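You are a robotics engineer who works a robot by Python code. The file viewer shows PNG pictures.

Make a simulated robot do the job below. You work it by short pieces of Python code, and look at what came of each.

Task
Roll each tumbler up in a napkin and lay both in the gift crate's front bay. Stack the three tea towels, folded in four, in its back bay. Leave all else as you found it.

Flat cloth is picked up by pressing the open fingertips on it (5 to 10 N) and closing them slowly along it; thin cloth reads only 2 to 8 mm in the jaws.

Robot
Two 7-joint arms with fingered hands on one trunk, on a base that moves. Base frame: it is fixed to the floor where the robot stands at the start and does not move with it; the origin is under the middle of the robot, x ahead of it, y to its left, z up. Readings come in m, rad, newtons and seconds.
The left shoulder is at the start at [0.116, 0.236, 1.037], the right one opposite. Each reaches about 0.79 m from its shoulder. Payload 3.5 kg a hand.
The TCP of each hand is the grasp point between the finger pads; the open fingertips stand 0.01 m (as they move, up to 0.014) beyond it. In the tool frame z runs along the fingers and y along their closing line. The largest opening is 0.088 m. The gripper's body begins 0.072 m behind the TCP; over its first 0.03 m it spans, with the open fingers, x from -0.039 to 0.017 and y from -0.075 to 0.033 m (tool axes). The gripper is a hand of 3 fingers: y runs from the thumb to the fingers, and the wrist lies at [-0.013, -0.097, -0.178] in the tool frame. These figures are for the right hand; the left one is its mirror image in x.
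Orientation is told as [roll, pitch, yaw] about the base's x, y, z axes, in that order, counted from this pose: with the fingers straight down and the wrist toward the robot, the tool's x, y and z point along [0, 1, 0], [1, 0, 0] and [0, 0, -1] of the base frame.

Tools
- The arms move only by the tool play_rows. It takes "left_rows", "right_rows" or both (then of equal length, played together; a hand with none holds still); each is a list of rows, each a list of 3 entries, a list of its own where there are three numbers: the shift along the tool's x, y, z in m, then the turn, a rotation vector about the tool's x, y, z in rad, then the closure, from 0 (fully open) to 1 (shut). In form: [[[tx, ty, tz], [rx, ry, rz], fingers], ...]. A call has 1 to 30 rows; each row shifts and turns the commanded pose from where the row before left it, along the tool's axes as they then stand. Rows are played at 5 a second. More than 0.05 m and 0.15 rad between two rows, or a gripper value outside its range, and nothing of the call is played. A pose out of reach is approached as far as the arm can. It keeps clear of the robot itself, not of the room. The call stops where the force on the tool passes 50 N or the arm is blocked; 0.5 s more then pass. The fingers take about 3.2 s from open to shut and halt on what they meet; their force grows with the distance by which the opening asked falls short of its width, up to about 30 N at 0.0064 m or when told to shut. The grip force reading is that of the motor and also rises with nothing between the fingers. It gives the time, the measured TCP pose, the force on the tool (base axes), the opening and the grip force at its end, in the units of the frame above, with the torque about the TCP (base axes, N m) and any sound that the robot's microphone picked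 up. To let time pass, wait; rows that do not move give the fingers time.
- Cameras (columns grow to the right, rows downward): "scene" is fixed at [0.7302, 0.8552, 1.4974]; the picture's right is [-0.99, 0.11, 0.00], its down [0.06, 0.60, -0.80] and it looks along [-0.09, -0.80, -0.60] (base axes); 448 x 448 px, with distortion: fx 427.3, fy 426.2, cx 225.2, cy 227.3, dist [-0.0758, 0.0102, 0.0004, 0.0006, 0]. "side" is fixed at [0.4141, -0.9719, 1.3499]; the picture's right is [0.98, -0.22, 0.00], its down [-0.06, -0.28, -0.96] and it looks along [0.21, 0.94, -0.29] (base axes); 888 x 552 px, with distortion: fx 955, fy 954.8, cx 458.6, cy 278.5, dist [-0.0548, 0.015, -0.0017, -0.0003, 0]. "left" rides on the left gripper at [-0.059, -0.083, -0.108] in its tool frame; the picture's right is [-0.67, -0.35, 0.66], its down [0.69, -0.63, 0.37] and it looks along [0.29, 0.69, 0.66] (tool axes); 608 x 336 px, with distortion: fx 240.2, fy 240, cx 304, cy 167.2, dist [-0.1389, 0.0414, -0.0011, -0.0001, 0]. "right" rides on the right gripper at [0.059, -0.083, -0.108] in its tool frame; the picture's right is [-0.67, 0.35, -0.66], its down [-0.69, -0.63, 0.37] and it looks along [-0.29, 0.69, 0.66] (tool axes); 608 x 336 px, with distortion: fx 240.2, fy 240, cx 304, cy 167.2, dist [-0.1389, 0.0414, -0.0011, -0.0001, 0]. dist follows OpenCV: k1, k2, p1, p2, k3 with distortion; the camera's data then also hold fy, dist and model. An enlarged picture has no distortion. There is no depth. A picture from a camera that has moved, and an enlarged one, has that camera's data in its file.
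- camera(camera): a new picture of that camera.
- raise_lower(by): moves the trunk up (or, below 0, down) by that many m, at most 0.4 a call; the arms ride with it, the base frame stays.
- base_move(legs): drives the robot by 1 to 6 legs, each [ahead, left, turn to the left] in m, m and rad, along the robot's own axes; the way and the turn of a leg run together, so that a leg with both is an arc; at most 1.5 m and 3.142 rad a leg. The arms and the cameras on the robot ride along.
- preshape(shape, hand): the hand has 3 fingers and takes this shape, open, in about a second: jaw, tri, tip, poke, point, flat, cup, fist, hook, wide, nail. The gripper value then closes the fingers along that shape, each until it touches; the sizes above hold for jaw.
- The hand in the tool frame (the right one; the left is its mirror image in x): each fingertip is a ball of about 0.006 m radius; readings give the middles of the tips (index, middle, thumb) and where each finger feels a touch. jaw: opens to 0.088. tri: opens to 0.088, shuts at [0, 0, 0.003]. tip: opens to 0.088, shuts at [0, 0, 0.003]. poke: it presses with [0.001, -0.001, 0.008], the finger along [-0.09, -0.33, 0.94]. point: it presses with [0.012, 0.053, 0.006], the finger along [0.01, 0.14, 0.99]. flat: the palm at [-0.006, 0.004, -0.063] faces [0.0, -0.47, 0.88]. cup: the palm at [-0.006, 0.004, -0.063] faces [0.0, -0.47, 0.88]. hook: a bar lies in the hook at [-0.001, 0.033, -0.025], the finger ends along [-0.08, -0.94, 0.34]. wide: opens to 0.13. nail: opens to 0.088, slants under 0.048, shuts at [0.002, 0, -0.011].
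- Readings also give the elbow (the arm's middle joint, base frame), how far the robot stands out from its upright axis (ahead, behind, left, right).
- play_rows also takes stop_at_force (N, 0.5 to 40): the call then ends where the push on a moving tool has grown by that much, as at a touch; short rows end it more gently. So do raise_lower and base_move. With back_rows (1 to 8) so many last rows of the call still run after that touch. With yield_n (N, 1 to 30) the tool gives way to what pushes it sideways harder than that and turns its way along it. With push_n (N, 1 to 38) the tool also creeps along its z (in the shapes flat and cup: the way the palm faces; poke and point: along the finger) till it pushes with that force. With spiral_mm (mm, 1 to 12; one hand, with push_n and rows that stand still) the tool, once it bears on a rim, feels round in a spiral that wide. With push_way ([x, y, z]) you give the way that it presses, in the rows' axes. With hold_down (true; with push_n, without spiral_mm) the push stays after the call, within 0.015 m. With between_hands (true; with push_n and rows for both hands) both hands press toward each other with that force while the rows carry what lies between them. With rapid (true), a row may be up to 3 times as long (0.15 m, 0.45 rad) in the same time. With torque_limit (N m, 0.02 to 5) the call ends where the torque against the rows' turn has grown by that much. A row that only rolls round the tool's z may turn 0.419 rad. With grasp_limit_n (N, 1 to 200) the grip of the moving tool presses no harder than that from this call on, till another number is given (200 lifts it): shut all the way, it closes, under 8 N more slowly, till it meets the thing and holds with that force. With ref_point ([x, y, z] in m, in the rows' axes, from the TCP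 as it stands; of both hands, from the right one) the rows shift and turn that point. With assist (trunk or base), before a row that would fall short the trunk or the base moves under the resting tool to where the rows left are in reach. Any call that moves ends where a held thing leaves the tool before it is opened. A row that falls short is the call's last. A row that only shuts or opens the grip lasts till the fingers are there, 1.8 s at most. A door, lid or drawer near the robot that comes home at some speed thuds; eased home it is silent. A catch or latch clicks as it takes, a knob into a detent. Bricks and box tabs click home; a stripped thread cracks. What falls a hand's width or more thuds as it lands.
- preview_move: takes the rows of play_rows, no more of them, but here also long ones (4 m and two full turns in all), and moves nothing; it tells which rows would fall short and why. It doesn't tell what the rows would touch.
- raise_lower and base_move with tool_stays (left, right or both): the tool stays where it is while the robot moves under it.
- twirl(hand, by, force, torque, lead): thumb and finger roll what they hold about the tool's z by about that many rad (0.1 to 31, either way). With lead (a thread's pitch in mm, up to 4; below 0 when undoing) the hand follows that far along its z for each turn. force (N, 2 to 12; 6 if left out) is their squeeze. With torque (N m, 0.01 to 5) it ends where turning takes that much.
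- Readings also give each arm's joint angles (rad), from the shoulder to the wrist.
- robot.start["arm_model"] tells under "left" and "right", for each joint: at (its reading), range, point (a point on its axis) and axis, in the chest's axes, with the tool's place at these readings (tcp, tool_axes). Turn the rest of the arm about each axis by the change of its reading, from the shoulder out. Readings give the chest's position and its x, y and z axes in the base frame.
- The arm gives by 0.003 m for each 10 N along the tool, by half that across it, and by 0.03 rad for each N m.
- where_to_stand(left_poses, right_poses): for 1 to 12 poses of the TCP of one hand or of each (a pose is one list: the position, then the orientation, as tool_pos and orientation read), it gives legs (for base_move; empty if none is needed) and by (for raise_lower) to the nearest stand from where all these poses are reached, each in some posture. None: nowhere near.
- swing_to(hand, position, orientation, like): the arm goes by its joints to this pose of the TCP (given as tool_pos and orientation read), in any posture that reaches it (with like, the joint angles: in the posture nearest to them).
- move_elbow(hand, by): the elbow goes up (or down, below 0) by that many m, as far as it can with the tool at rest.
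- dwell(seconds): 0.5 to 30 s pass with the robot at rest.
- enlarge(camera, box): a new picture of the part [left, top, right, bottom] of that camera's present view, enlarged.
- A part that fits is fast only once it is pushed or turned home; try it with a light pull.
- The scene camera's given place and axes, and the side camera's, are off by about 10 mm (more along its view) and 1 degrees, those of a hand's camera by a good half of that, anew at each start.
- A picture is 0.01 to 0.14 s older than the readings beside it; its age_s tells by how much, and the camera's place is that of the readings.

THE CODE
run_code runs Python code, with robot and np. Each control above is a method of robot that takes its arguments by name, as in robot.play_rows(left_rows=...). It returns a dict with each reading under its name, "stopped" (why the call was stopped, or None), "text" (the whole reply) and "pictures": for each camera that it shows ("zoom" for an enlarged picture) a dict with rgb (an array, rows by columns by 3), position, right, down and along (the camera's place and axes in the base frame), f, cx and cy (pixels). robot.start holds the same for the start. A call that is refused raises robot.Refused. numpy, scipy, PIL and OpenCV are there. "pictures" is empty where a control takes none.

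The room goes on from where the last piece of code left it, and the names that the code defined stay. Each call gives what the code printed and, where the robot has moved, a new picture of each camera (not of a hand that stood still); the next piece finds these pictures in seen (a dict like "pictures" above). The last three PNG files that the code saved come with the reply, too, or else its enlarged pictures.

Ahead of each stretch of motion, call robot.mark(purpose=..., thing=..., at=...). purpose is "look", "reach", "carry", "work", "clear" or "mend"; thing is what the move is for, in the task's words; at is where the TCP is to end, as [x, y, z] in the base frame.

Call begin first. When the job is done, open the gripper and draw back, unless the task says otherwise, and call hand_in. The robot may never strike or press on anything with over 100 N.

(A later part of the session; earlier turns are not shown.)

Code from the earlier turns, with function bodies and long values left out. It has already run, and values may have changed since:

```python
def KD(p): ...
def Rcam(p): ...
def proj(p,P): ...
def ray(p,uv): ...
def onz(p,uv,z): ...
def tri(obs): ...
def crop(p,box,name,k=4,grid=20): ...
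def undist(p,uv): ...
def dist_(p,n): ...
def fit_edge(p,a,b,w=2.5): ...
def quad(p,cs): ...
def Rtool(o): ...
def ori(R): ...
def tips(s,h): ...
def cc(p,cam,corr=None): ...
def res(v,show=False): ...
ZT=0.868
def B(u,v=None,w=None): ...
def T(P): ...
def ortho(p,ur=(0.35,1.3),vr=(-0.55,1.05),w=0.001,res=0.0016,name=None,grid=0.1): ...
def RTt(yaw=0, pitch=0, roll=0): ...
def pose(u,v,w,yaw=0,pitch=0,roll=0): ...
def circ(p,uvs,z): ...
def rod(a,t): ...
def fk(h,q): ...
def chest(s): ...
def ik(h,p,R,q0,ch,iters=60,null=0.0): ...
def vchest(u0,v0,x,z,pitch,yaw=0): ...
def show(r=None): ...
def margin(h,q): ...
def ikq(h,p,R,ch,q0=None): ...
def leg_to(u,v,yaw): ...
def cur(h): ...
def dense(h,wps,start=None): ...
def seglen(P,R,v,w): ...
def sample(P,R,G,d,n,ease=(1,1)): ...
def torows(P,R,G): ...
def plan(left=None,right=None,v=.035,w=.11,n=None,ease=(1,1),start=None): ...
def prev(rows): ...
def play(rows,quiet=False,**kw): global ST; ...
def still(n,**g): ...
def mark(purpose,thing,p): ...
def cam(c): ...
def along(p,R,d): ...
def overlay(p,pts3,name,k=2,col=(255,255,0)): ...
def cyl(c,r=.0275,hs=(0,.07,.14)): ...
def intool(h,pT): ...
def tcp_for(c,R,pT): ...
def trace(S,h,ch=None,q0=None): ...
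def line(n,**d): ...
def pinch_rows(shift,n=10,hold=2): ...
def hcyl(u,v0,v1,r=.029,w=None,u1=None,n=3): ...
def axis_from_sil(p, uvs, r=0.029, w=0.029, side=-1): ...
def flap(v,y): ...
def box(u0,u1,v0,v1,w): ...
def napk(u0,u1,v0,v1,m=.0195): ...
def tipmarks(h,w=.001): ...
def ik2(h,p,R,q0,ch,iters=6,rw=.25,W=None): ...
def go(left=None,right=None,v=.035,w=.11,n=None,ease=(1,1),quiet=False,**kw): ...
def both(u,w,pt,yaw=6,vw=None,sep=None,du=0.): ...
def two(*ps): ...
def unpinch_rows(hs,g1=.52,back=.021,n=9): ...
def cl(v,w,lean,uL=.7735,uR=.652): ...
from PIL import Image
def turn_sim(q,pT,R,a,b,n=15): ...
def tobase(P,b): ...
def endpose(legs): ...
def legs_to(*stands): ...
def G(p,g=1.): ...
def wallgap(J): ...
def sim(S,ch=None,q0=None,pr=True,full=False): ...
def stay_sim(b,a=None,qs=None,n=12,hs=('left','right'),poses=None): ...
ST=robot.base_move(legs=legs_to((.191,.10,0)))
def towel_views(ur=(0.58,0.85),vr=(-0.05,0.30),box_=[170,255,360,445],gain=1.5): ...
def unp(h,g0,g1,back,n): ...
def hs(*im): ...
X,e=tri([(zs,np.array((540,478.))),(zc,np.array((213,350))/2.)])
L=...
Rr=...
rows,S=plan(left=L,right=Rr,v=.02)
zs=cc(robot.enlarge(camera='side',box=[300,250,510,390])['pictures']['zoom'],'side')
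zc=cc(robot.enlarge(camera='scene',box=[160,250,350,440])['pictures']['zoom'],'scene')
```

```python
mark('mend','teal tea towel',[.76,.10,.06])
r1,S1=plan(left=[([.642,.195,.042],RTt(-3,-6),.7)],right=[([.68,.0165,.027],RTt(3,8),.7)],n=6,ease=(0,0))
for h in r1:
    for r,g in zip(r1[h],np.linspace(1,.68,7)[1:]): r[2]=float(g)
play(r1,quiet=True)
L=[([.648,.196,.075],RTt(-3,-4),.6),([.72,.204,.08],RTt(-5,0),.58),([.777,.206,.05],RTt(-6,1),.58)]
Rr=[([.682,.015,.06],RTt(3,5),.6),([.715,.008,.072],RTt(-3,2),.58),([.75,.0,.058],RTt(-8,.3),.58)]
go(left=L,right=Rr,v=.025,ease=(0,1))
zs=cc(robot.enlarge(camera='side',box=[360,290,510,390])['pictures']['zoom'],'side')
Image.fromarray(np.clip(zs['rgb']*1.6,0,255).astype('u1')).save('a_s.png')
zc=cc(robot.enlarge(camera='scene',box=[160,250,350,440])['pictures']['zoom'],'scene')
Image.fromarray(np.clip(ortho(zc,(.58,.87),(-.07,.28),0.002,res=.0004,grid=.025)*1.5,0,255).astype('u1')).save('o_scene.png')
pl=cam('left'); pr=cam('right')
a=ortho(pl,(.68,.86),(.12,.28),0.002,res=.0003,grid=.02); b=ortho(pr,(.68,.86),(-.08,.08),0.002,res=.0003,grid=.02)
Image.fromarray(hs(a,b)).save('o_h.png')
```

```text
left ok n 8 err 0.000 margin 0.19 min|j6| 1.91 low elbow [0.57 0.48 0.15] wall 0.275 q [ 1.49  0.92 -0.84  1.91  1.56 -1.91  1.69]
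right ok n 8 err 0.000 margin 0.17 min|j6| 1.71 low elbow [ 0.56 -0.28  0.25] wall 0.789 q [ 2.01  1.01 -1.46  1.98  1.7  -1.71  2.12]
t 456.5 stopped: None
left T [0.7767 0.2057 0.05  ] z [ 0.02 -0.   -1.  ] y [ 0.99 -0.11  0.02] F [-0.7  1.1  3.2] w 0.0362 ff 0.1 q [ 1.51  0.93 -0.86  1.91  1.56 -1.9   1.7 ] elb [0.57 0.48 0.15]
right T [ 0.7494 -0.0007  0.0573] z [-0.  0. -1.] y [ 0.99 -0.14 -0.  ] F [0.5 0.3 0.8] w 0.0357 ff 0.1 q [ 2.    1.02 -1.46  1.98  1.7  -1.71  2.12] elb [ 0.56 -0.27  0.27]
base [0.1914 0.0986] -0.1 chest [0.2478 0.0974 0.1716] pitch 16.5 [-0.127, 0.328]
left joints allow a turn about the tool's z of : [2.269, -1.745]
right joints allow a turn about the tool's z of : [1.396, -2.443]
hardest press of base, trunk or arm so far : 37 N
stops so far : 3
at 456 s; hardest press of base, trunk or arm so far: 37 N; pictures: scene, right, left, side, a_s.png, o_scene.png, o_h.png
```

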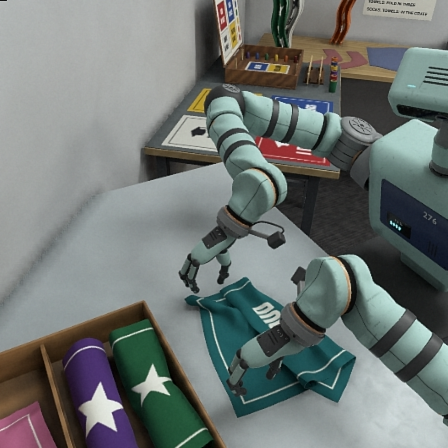

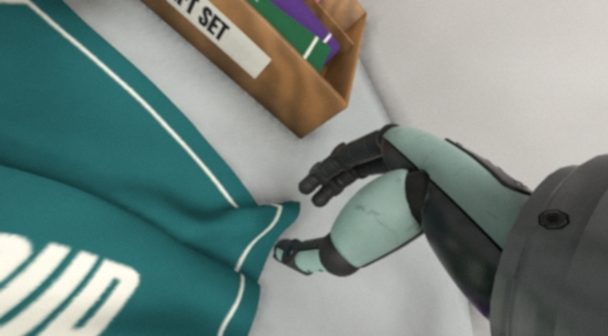

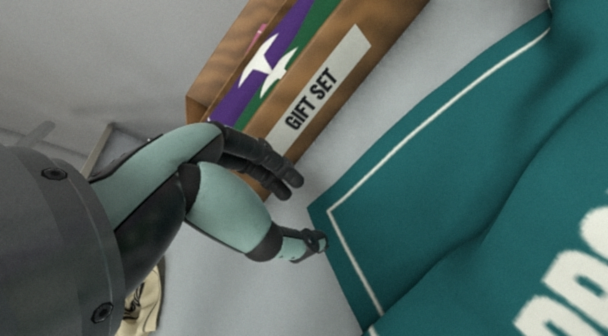

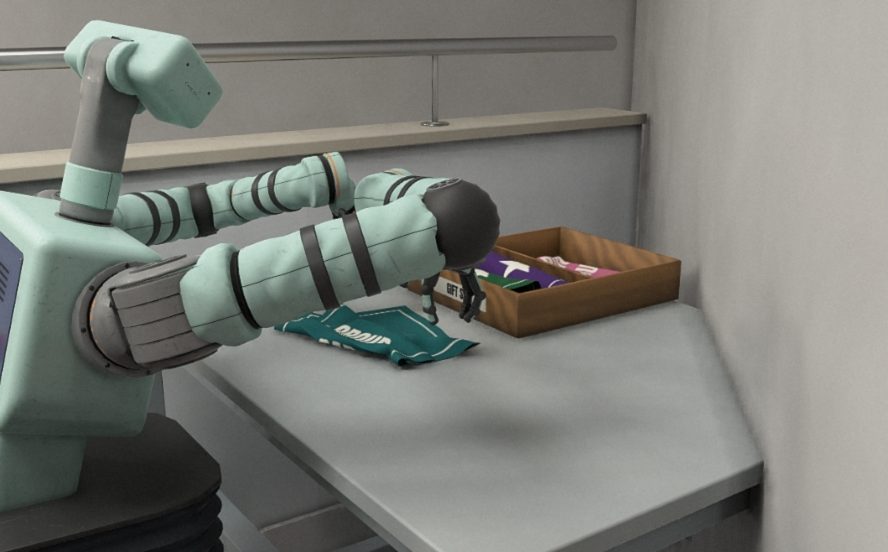

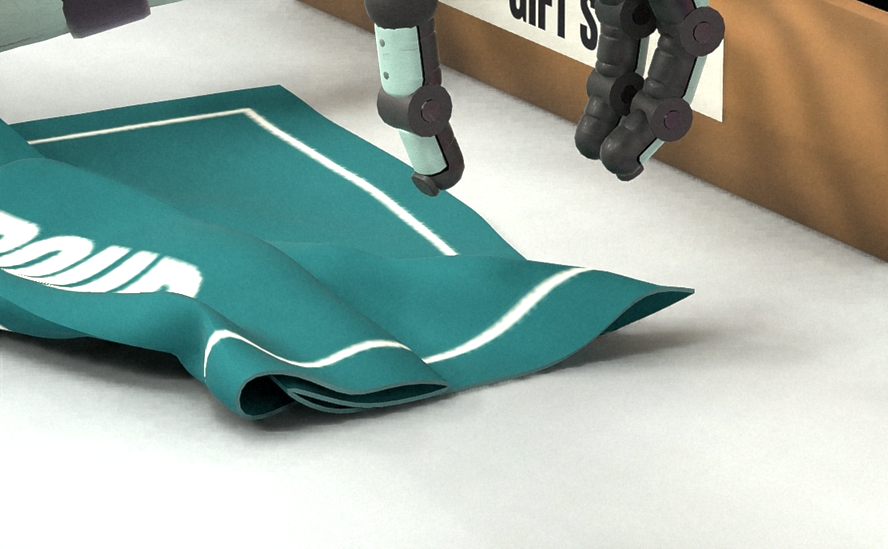

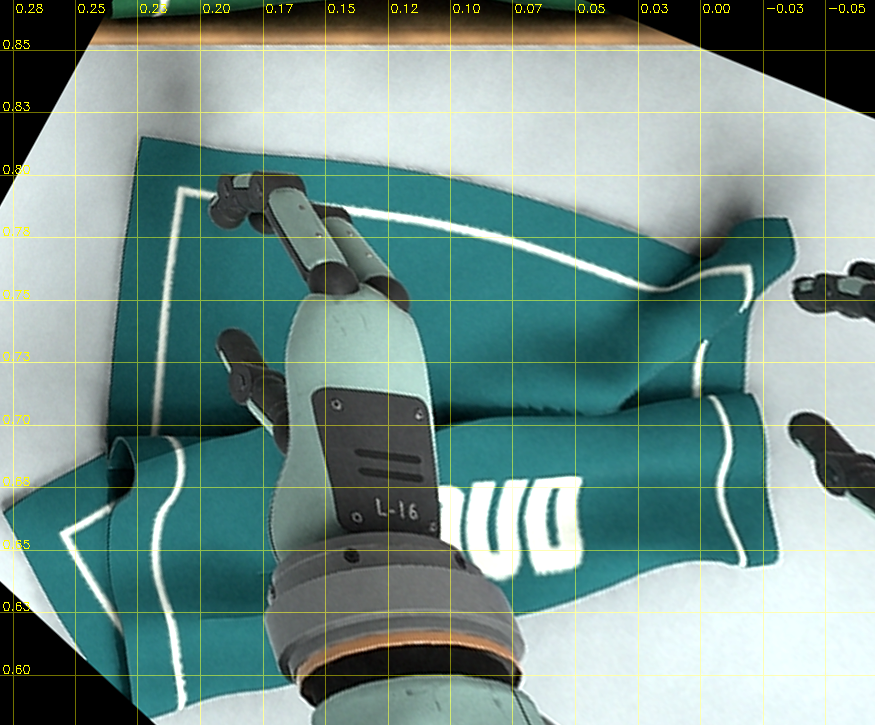

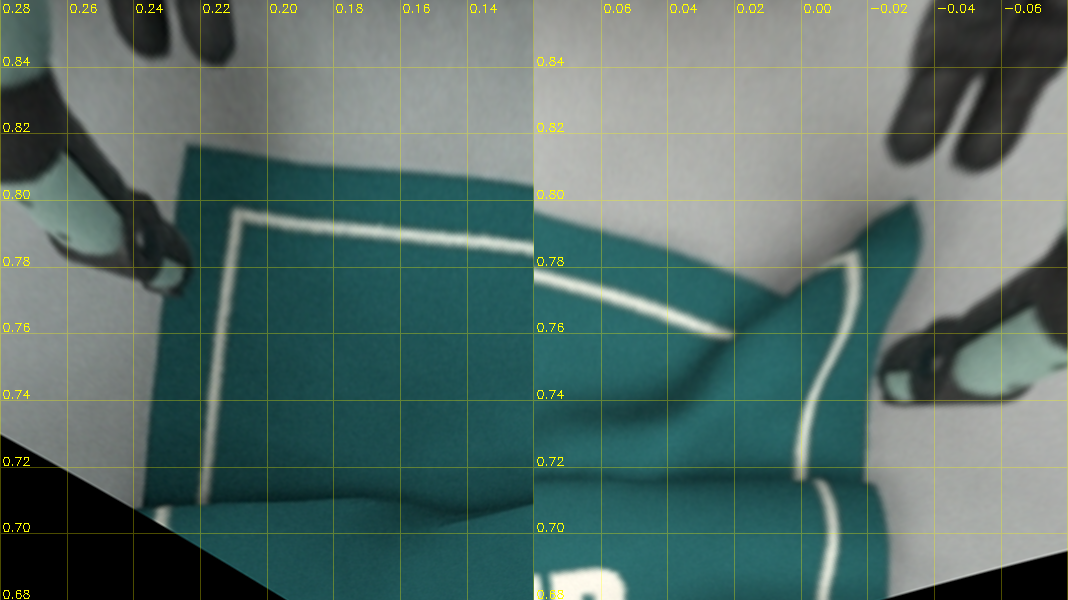

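```python
mark('mend','teal tea towel',[.772,.10,.012])
go(left=[([.777,.2062,.035],RTt(-6,1),.58),([.777,.2065,.0135],RTt(-6,1),.58)],right=[([.763,-.001,.046],RTt(34,.3),.55),([.765,-.001,.0135],RTt(40,.3),.55)],v=.014,w=.13,quiet=True)
play(still(5,left=.58,right=.55),push_n=8)
zs=cc(robot.enlarge(camera='side',box=[400,300,510,380])['pictures']['zoom'],'side')
Image.fromarray(np.clip(zs['rgb']*1.6,0,255).astype('u1')).save('a_s.png')
pl=cam('left'); pr=cam('right')
a=ortho(pl,(.68,.86),(.12,.28),0.002,res=.0003,grid=.02); b=ortho(pr,(.68,.86),(-.08,.08),0.002,res=.0003,grid=.02)
Image.fromarray(hs(a,b)).save('o_h.png')
print(T(tips(ST,'left')).round(4),T(tips(ST,'right')).round(4))
```

```text
t 460.4 stopped: None
left T [0.7767 0.2064 0.0111] z [ 0.02 -0.   -1.  ] y [ 0.99 -0.11  0.02] F [-2.5 -0.1  7.5] w 0.0371 ff 0.0 q [ 1.4   0.9  -0.86  1.92  1.44 -1.84  1.66] elb [0.56 0.48 0.12]
right T [ 0.7649 -0.0015  0.0102] z [ 0.  0. -1.] y [0.77 0.64 0.  ] F [ 0.7 -0.8  8. ] w 0.0394 ff 0.0 q [ 1.64  1.11 -1.22  1.87  1.62 -1.13  0.84] elb [ 0.55 -0.32  0.19]
base [0.1914 0.0986] -0.1 chest [0.246  0.0972 0.1735] pitch 16.3 [-0.127, 0.328]
left_mean force : [-2.7, -0.55, 5.21]
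right_mean force : [-0.03, -0.47, 3.66]
right_touch : [None, [-0.0056, 0.025, 0.0098], None]
left joints allow a turn about the tool's z of : [2.269, -1.745]
right joints allow a turn about the tool's z of : [2.269, -1.745]
hardest press of base, trunk or arm so far : 37 N
stops so far : 3
[[0.8002 0.1989 0.0087]
 [0.8018 0.2124 0.0084]
 [0.7522 0.2097 0.0083]] [[ 0.7817  0.0188  0.0071]
 [ 0.7905  0.0078  0.0073]
 [ 0.7448 -0.0172  0.0084]]
at 460 s; hardest press of base, trunk or arm so far: 37 N; pictures: scene, right, left, side, a_s.png, o_h.png
```

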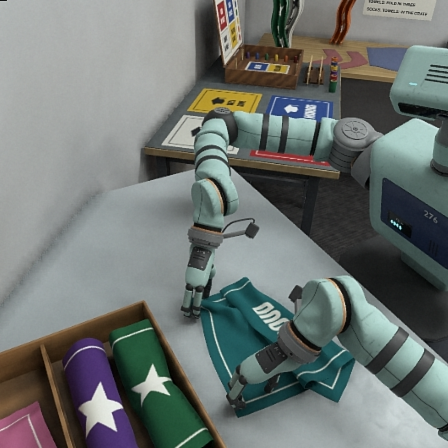

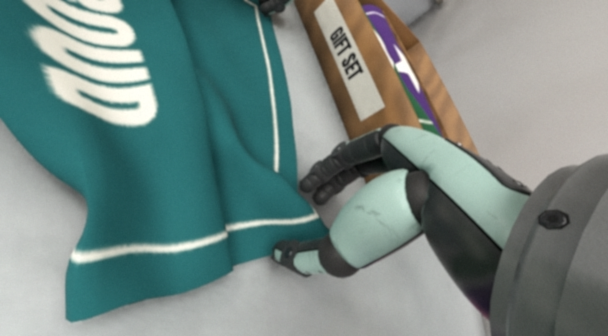

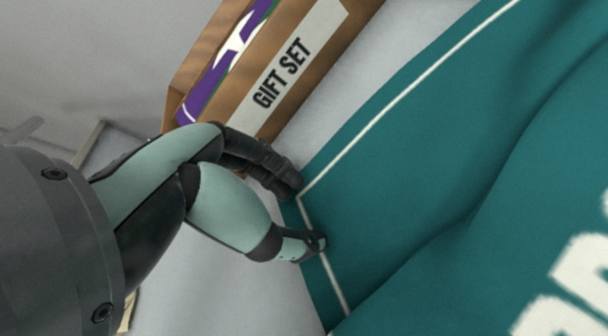

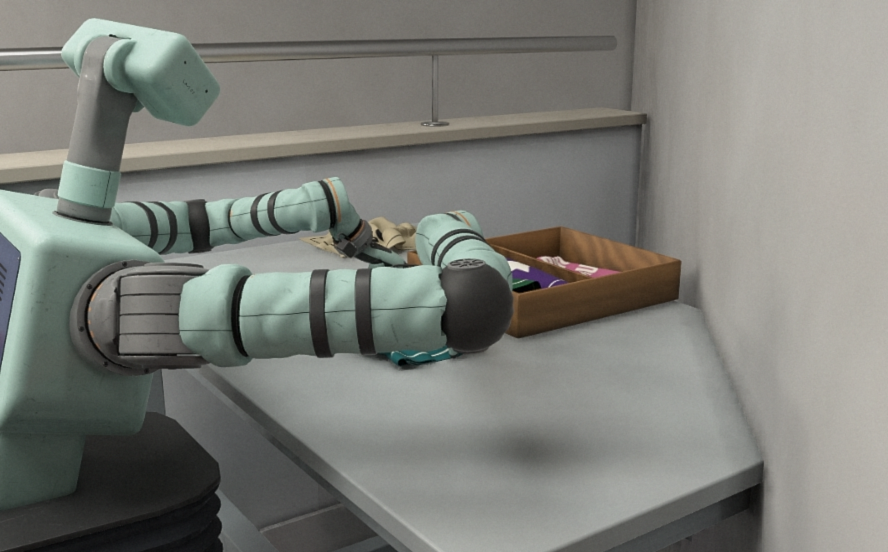

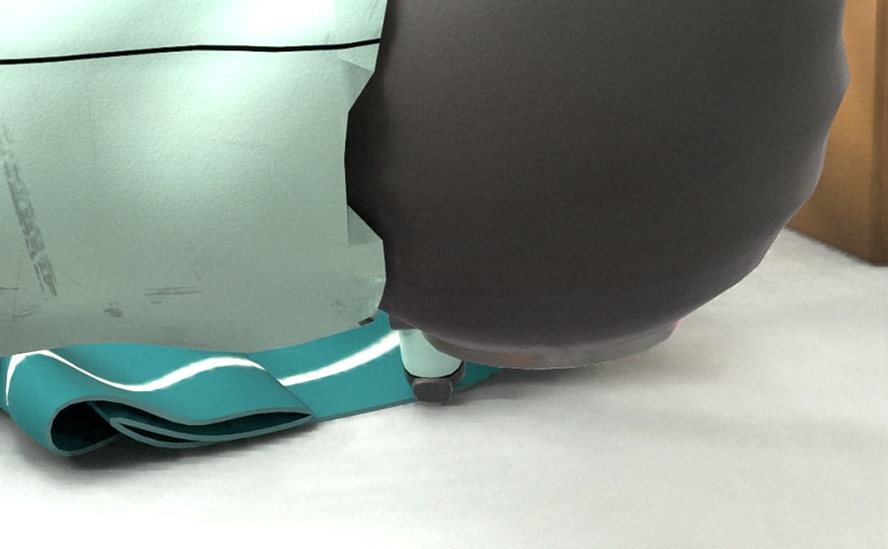

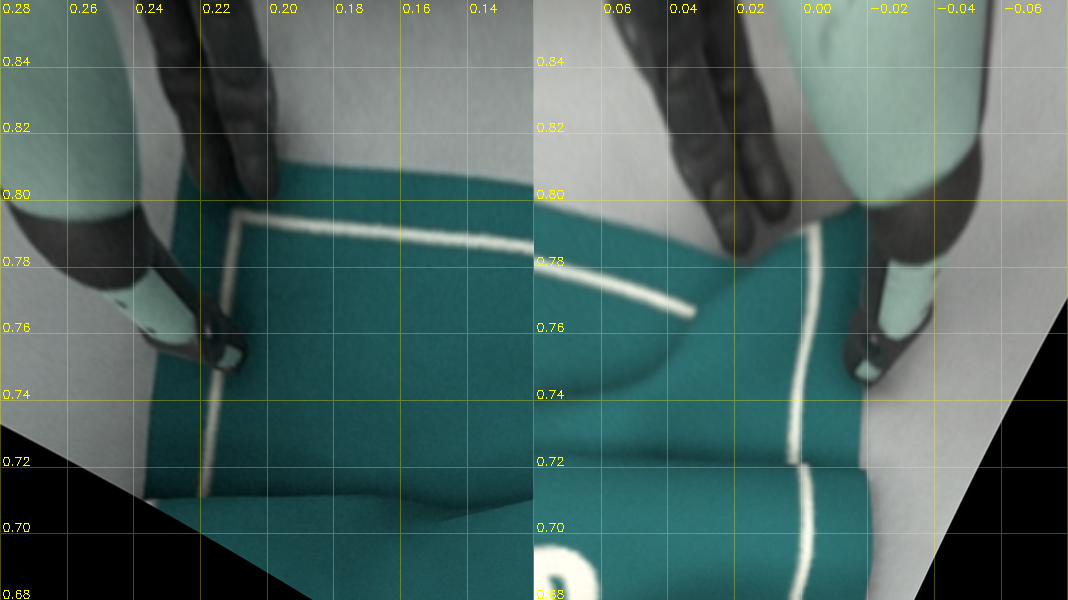

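```python
r=still(2,left=.58,right=.55); r2=pinch_rows({'left':0.0,'right':0.0},n=10,hold=2)
play({h:r[h]+r2[h] for h in r},push_n=9)
print(T(tips(ST,'left')).round(4),T(tips(ST,'right')).round(4))
```

```text
t 466.8 stopped: None
left T [0.7759 0.206  0.0095] z [ 0.02 -0.   -1.  ] y [ 0.99 -0.11  0.02] F [-2.5  1.9  9.5] w 0.0046 ff 29.6 q [ 1.4   0.9  -0.86  1.92  1.42 -1.84  1.66] elb [0.56 0.48 0.12]
right T [ 0.7657 -0.0014  0.0089] z [ 0.01  0.   -1.  ] y [0.77 0.64 0.01] F [ 1.7 -1.9 10.3] w 0.0061 ff 30.1 q [ 1.64  1.1  -1.22  1.87  1.61 -1.13  0.84] elb [ 0.55 -0.32  0.19]
base [0.1914 0.0986] -0.1 chest [0.2449 0.097  0.1735] pitch 16.2 [-0.127, 0.328]
left_mean force : [-0.97, -0.52, 8.42]
right_mean force : [1.14, -0.6, 8.62]
right_touch : [[0.0084, 0.0088, 0.0096], None, None]
left joints allow a turn about the tool's z of : [2.443, -1.745]
right joints allow a turn about the tool's z of : [2.269, -1.745]
hardest press of base, trunk or arm so far : 37 N
stops so far : 3
[[0.7809 0.2008 0.0073]
 [0.7832 0.2135 0.0076]
 [0.7715 0.2043 0.0087]] [[ 0.7704  0.0081  0.0067]
 [ 0.7779 -0.0046  0.0074]
 [ 0.7634 -0.0022  0.0089]]
at 467 s; hardest press of base, trunk or arm so far: 37 N; pictures: scene, right, left, side
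```

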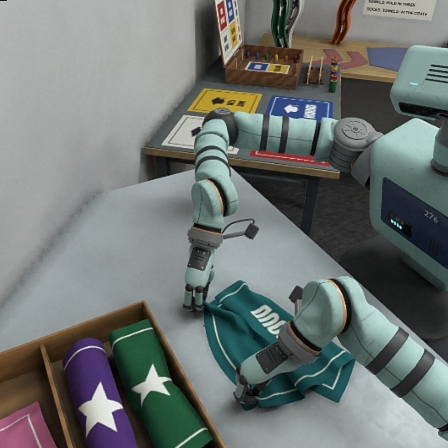

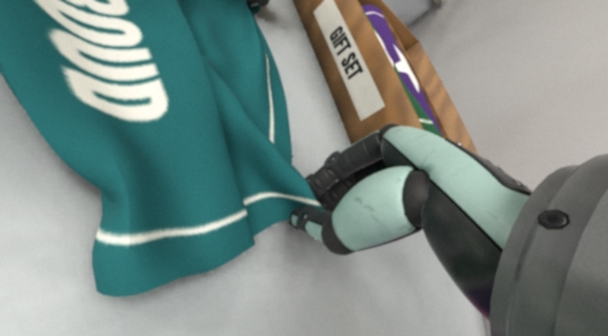

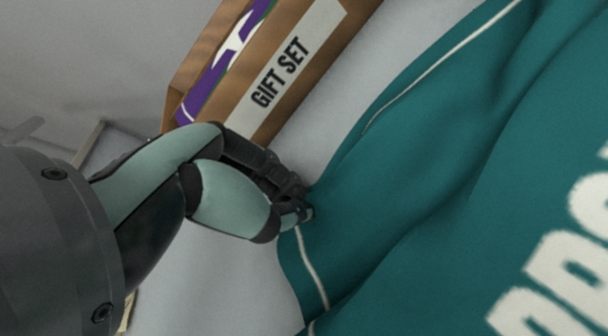

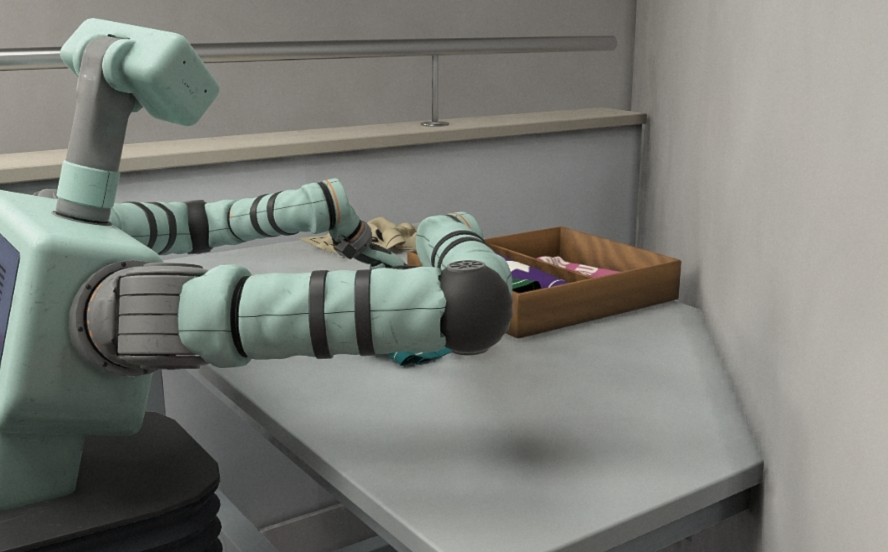

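```python
L=[([.772,.207,.05],RTt(-5,2)),([.72,.21,.2],RTt(-4,6)),([.61,.212,.385],RTt(-4,15))]
Rr=[([.765,.001,.05],RTt(40,1)),([.72,.005,.205],RTt(40,5)),([.61,.007,.392],RTt(38,12))]
rows,S=plan(left=L,right=Rr,v=.032); sim(S)
mark('mend','teal tea towel',[.61,.11,.388])
if sim.ok: play(rows)
zs=cc(robot.enlarge(camera='side',box=[200,200,400,380])['pictures']['zoom'],'side')
Image.fromarray(np.clip(zs['rgb']*1.4,0,255).astype('u1')).save('a_s.png')
zc=cc(robot.enlarge(camera='scene',box=[240,230,448,438])['pictures']['zoom'],'scene')
Image.fromarray(np.clip(zc['rgb']*1.4,0,255).astype('u1')).resize((896,896)).save('a_zoom.png')
```

```text
left ok n 15 err 0.000 margin 0.35 min|j6| 1.84 low elbow [0.56 0.48 0.12] wall 0.286 q [ 2.47  1.17 -0.92  1.9   2.51 -2.4   2.13]
right ok n 15 err 0.000 margin 0.39 min|j6| 1.13 low elbow [ 0.54 -0.32  0.19] wall 0.865 q [ 2.49  1.28 -1.04  1.77  2.47 -1.76  1.17]
t 470.3 stopped: None
left T [0.6134 0.2114 0.3823] z [ 0.25 -0.01 -0.97] y [ 0.97 -0.06  0.25] F [-0.6  0.1  0. ] w 0.0006 ff 30.2 q [ 2.49  1.17 -0.96  1.89  2.49 -2.37  2.11] elb [0.48 0.48 0.39]
right T [0.6108 0.0075 0.3881] z [ 0.16  0.13 -0.98] y [0.77 0.61 0.2 ] F [ 0.2 -0.2  0.5] w 0.0058 ff 29.4 q [ 2.47  1.27 -1.02  1.79  2.46 -1.76  1.19] elb [ 0.46 -0.31  0.38]
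base [0.1914 0.0986] -0.1 chest [0.246  0.097  0.1728] pitch 16.3 [-0.127, 0.328]
left joints allow a turn about the tool's z of : [1.396, -0.698]
right joints allow a turn about the tool's z of : [1.396, -0.873]
hardest press of base, trunk or arm so far : 37 N
stops so far : 3
at 471 s; hardest press of base, trunk or arm so far: 37 N; pictures: scene, right, left, side, a_s.png, a_zoom.png
```

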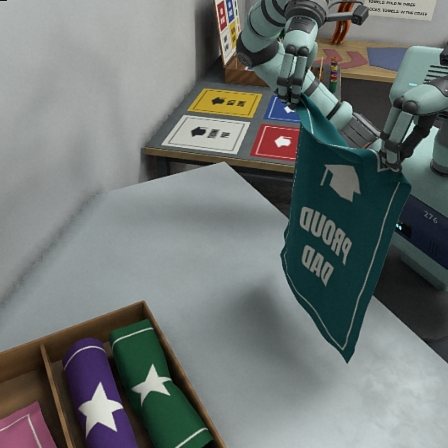

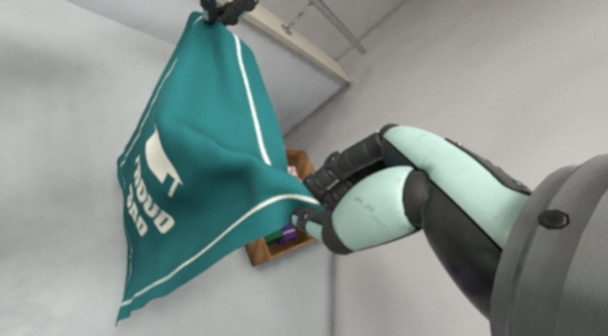

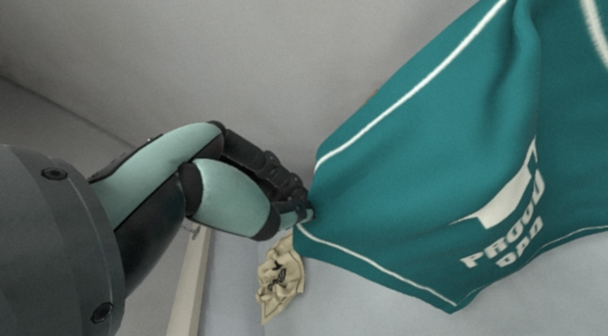

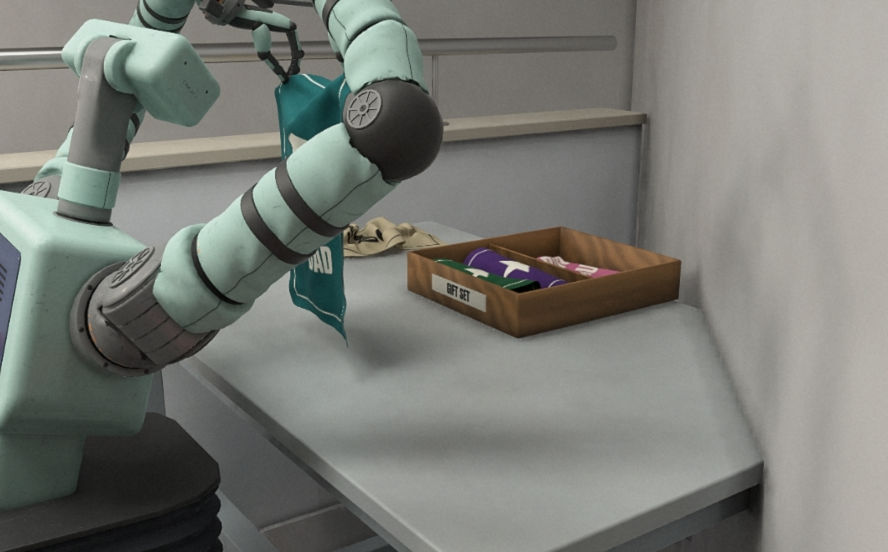

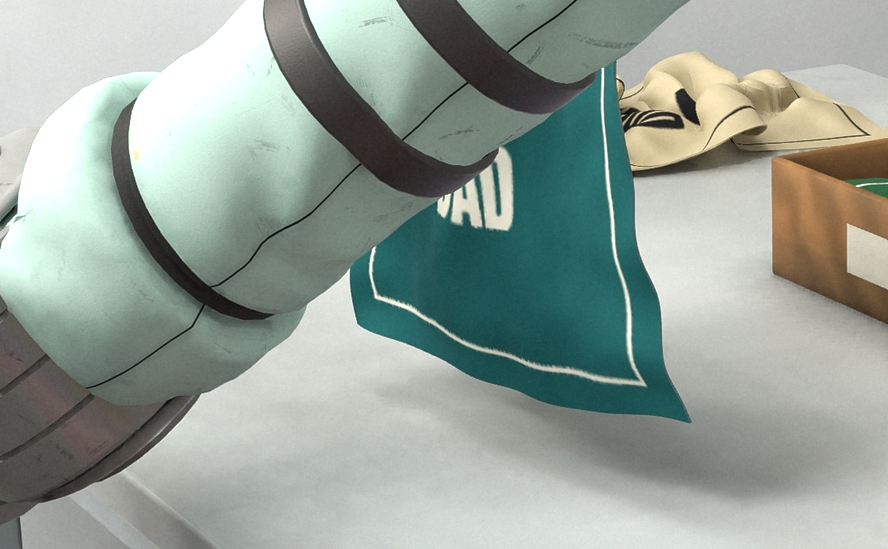

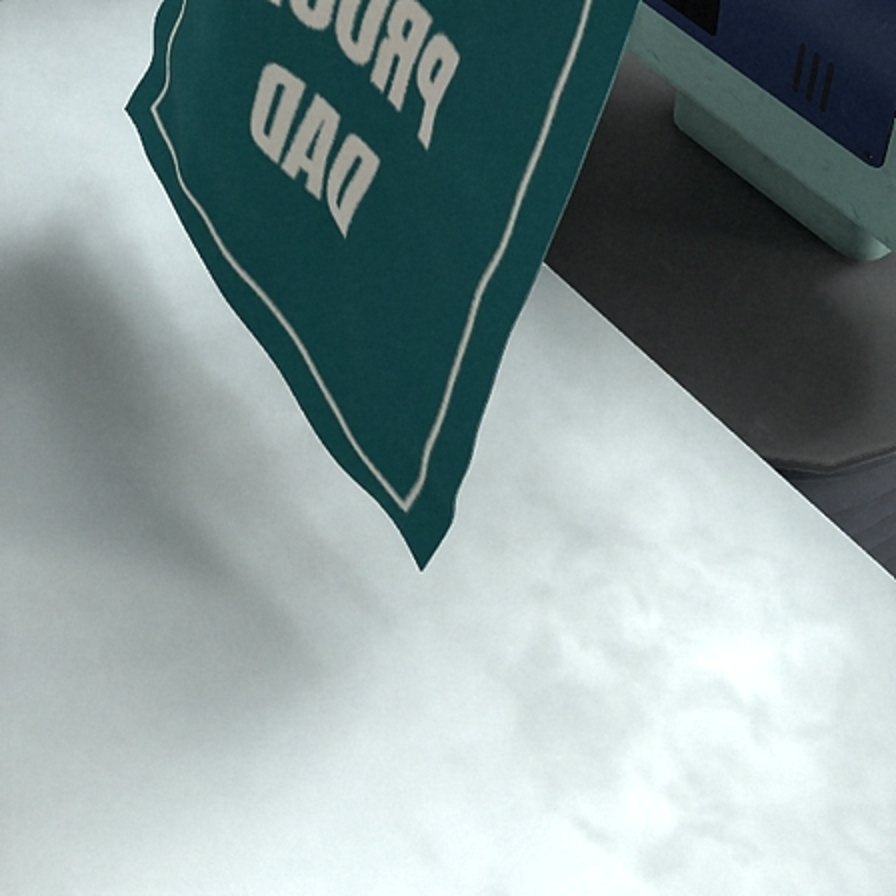

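```python
zs=cc(robot.enlarge(camera='side',box=[200,200,400,380])['pictures']['zoom'],'side')
zc=cc(robot.enlarge(camera='scene',box=[240,230,448,438])['pictures']['zoom'],'scene')
Image.fromarray(np.clip(zs['rgb']*1.4,0,255).astype('u1')).save('a_s.png')
Image.fromarray(np.clip(zc['rgb']*1.4,0,255).astype('u1')).resize((896,896)).save('a_zoom.png')
for n,a,b in [('left',(357,323),(421,570)),('right',(690,422),(125,108))]:
    X,e=tri([(zs,np.array(a,float)),(zc,np.array(b)/2.)]); print(n,T(X).round(4),np.round(e,1))
```

```text
left [0.6098 0.2461 0.0257] [41.7 27.4]
right [ 0.6136 -0.0162  0.0564] [25.6 11.7]
at 474 s; hardest press of base, trunk or arm so far: 37 N; pictures: a_s.png, a_zoom.png
```

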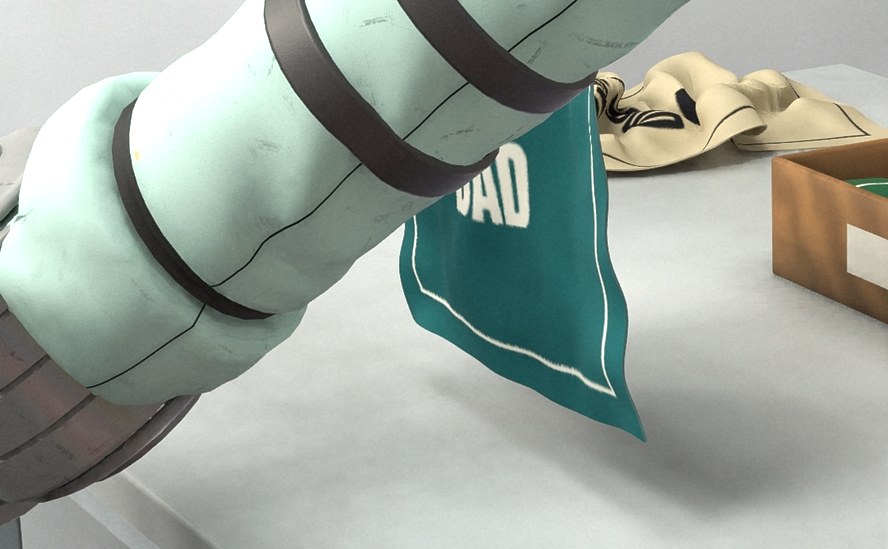

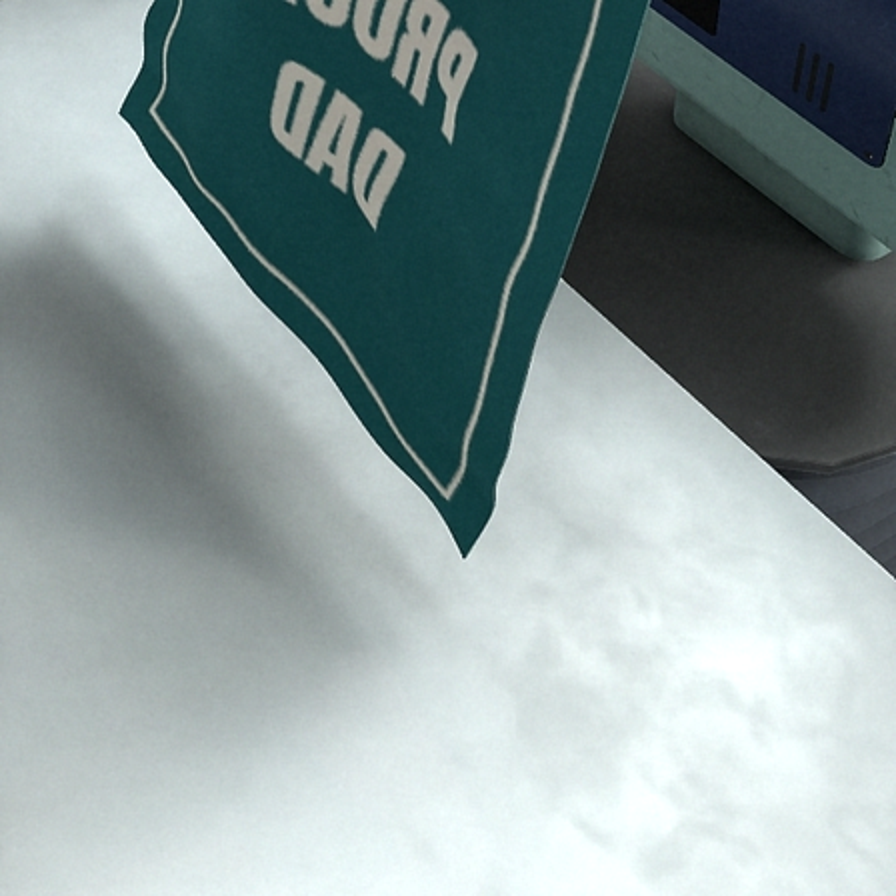

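```python
mark('mend','teal tea towel',[.47,.11,.385])
ST=robot.base_move(legs=legs_to((.052,.098,0))); show()
L=[([.478,.212,.358],RTt(-4,14)),([.51,.212,.335],RTt(-4,13)),([.575,.212,.275],RTt(-4,10)),([.69,.212,.155],RTt(-4,4)),([.772,.212,.062],RTt(-4,-2)),([.80,.212,.022],RTt(-4,-2))]
Rr=[([.478,.007,.364],RTt(38,12)),([.51,.007,.341],RTt(38,11)),([.575,.007,.28],RTt(38,8)),([.69,.007,.16],RTt(38,4)),([.772,.007,.066],RTt(38,0)),([.803,.007,.022],RTt(38,0))]
rows,S=plan(left=L,right=Rr,v=.026); sim(S)
import time; time.sleep(2)
zs=cc(robot.enlarge(camera='side',box=[130,200,330,380])['pictures']['zoom'],'side')
Image.fromarray(np.clip(zs['rgb']*1.4,0,255).astype('u1')).save('a_s.png')
```

```text
t 475.8 stopped: None
left T [0.473  0.2114 0.3819] z [ 0.25 -0.01 -0.97] y [ 0.97 -0.06  0.25] F [-0.4 -1.2  1.1] w 0.0006 ff 29.5 q [ 2.49  1.17 -0.96  1.89  2.49 -2.37  2.11] elb [0.34 0.48 0.39]
right T [0.4705 0.0076 0.3879] z [ 0.16  0.13 -0.98] y [0.77 0.61 0.2 ] F [-0.4 -0.1  0.6] w 0.0058 ff 30.3 q [ 2.47  1.27 -1.02  1.79  2.46 -1.76  1.19] elb [ 0.33 -0.31  0.38]
base [0.0487 0.0941] 0.0 chest [0.1053 0.0964 0.1728] pitch 16.3 [-0.127, 0.327]
hardest press of base, trunk or arm so far : 37 N
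stops so far : 3
left ok n 21 err 0.000 margin 0.37 min|j6| 1.53 low elbow [0.46 0.37 0.15] wall 0.306 q [ 1.64  0.56 -0.82  0.92  1.34 -1.53  1.01]
right ok n 21 err 0.000 margin 0.40 min|j6| 1.21 low elbow [ 0.47 -0.17  0.18] wall 0.854 q [ 1.77  0.57 -1.1   0.69  1.89 -1.21  0.12]
at 478 s; hardest press of base, trunk or arm so far: 37 N; pictures: scene, right, left, side, a_s.png
```

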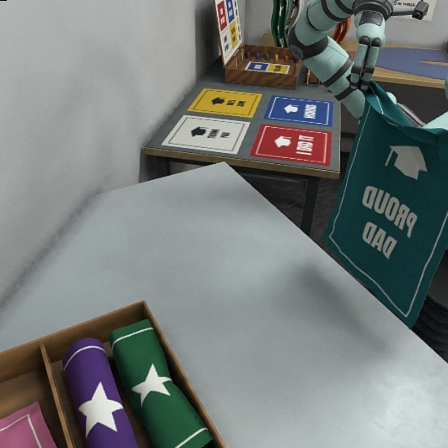

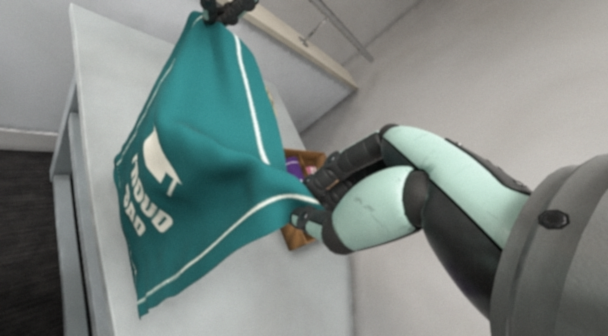

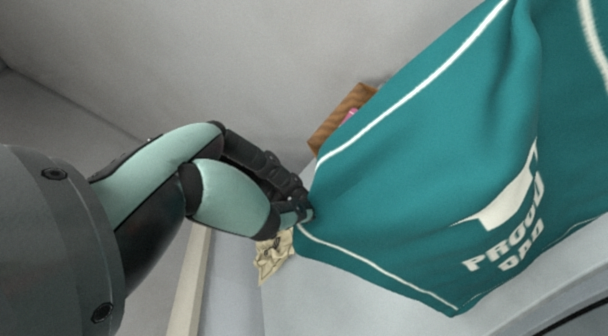

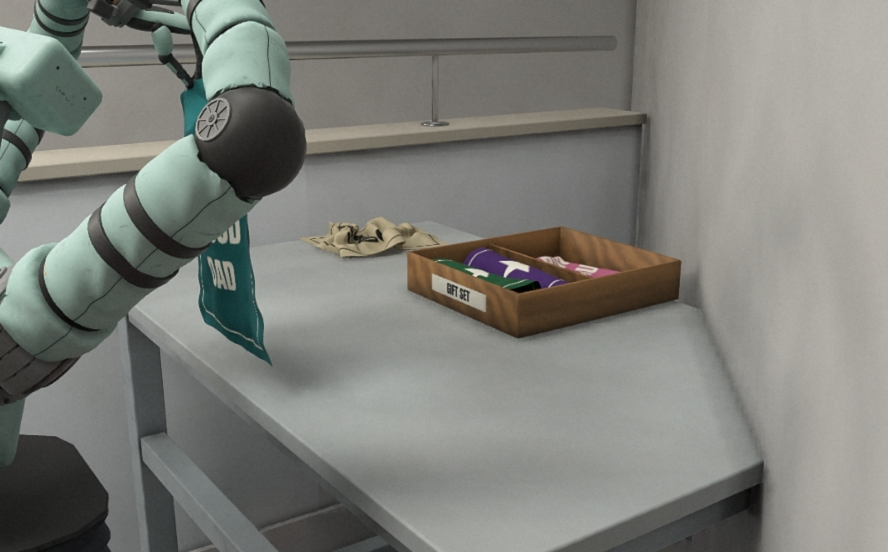

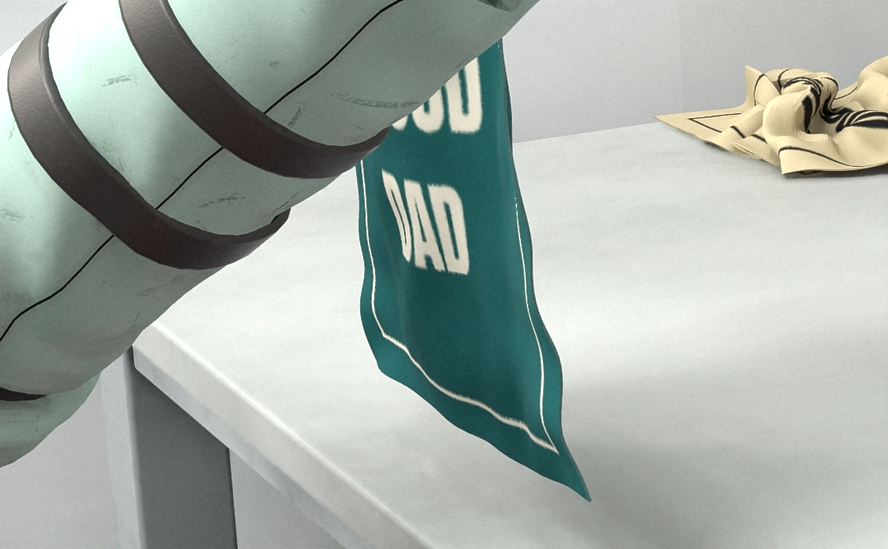

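```python
L=[([.462,.212,.36],RTt(-4,14)),([.505,.212,.333],RTt(-4,13)),([.572,.212,.272],RTt(-4,10)),([.687,.212,.153],RTt(-4,4)),([.770,.212,.062],RTt(-4,-2)),([.80,.212,.022],RTt(-4,-2))]
Rr=[([.462,.007,.366],RTt(38,12)),([.505,.007,.339],RTt(38,11)),([.572,.007,.277],RTt(38,8)),([.687,.007,.158],RTt(38,4)),([.770,.007,.066],RTt(38,0)),([.803,.007,.022],RTt(38,0))]
rows,S=plan(left=L,right=Rr,v=.026); sim(S)
mark('mend','teal tea towel',[.80,.11,.022])
if sim.ok: play(rows)
ps=cam('scene')
Image.fromarray(np.clip(ortho(ps,(.42,.9),(-.08,.3),0.002,res=.0005,grid=.05)*1.4,0,255).astype('u1')).save('o_scene.png')
zs=cc(robot.enlarge(camera='side',box=[190,260,520,420])['pictures']['zoom'],'side')
Image.fromarray(np.clip(zs['rgb']*1.4,0,255).astype('u1')).save('a_s.png')
```

```text
left ok n 22 err 0.000 margin 0.36 min|j6| 1.53 low elbow [0.46 0.37 0.15] wall 0.304 q [ 1.64  0.56 -0.83  0.92  1.34 -1.53  1.01]
right ok n 22 err 0.000 margin 0.40 min|j6| 1.21 low elbow [ 0.47 -0.17  0.18] wall 0.854 q [ 1.77  0.57 -1.1   0.69  1.89 -1.21  0.12]
t 483.8 stopped: None
left T [0.7993 0.2125 0.022 ] z [-0.03  0.   -1.  ] y [ 1.   -0.07 -0.03] F [-1.2  0.2  0.8] w 0.0 ff 30.4 q [ 1.64  0.57 -0.83  0.95  1.34 -1.53  1.03] elb [0.46 0.38 0.15]
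right T [0.8033 0.0057 0.0218] z [ 0.  0. -1.] y [0.79 0.62 0.  ] F [-0.9 -1.3  1.5] w 0.0058 ff 30.2 q [ 1.76  0.59 -1.09  0.74  1.87 -1.22  0.15] elb [ 0.47 -0.18  0.18]
base [0.0489 0.0941] 0.2 chest [0.1079 0.0964 0.1725] pitch 16.5 [-0.127, 0.327]
left joints allow a turn about the tool's z of : [0.698, -0.873]
right joints allow a turn about the tool's z of : [1.396, -0.175]
hardest press of base, trunk or arm so far : 37 N
stops so far : 3
at 484 s; hardest press of base, trunk or arm so far: 37 N; pictures: scene, right, left, side, o_scene.png, a_s.png
```

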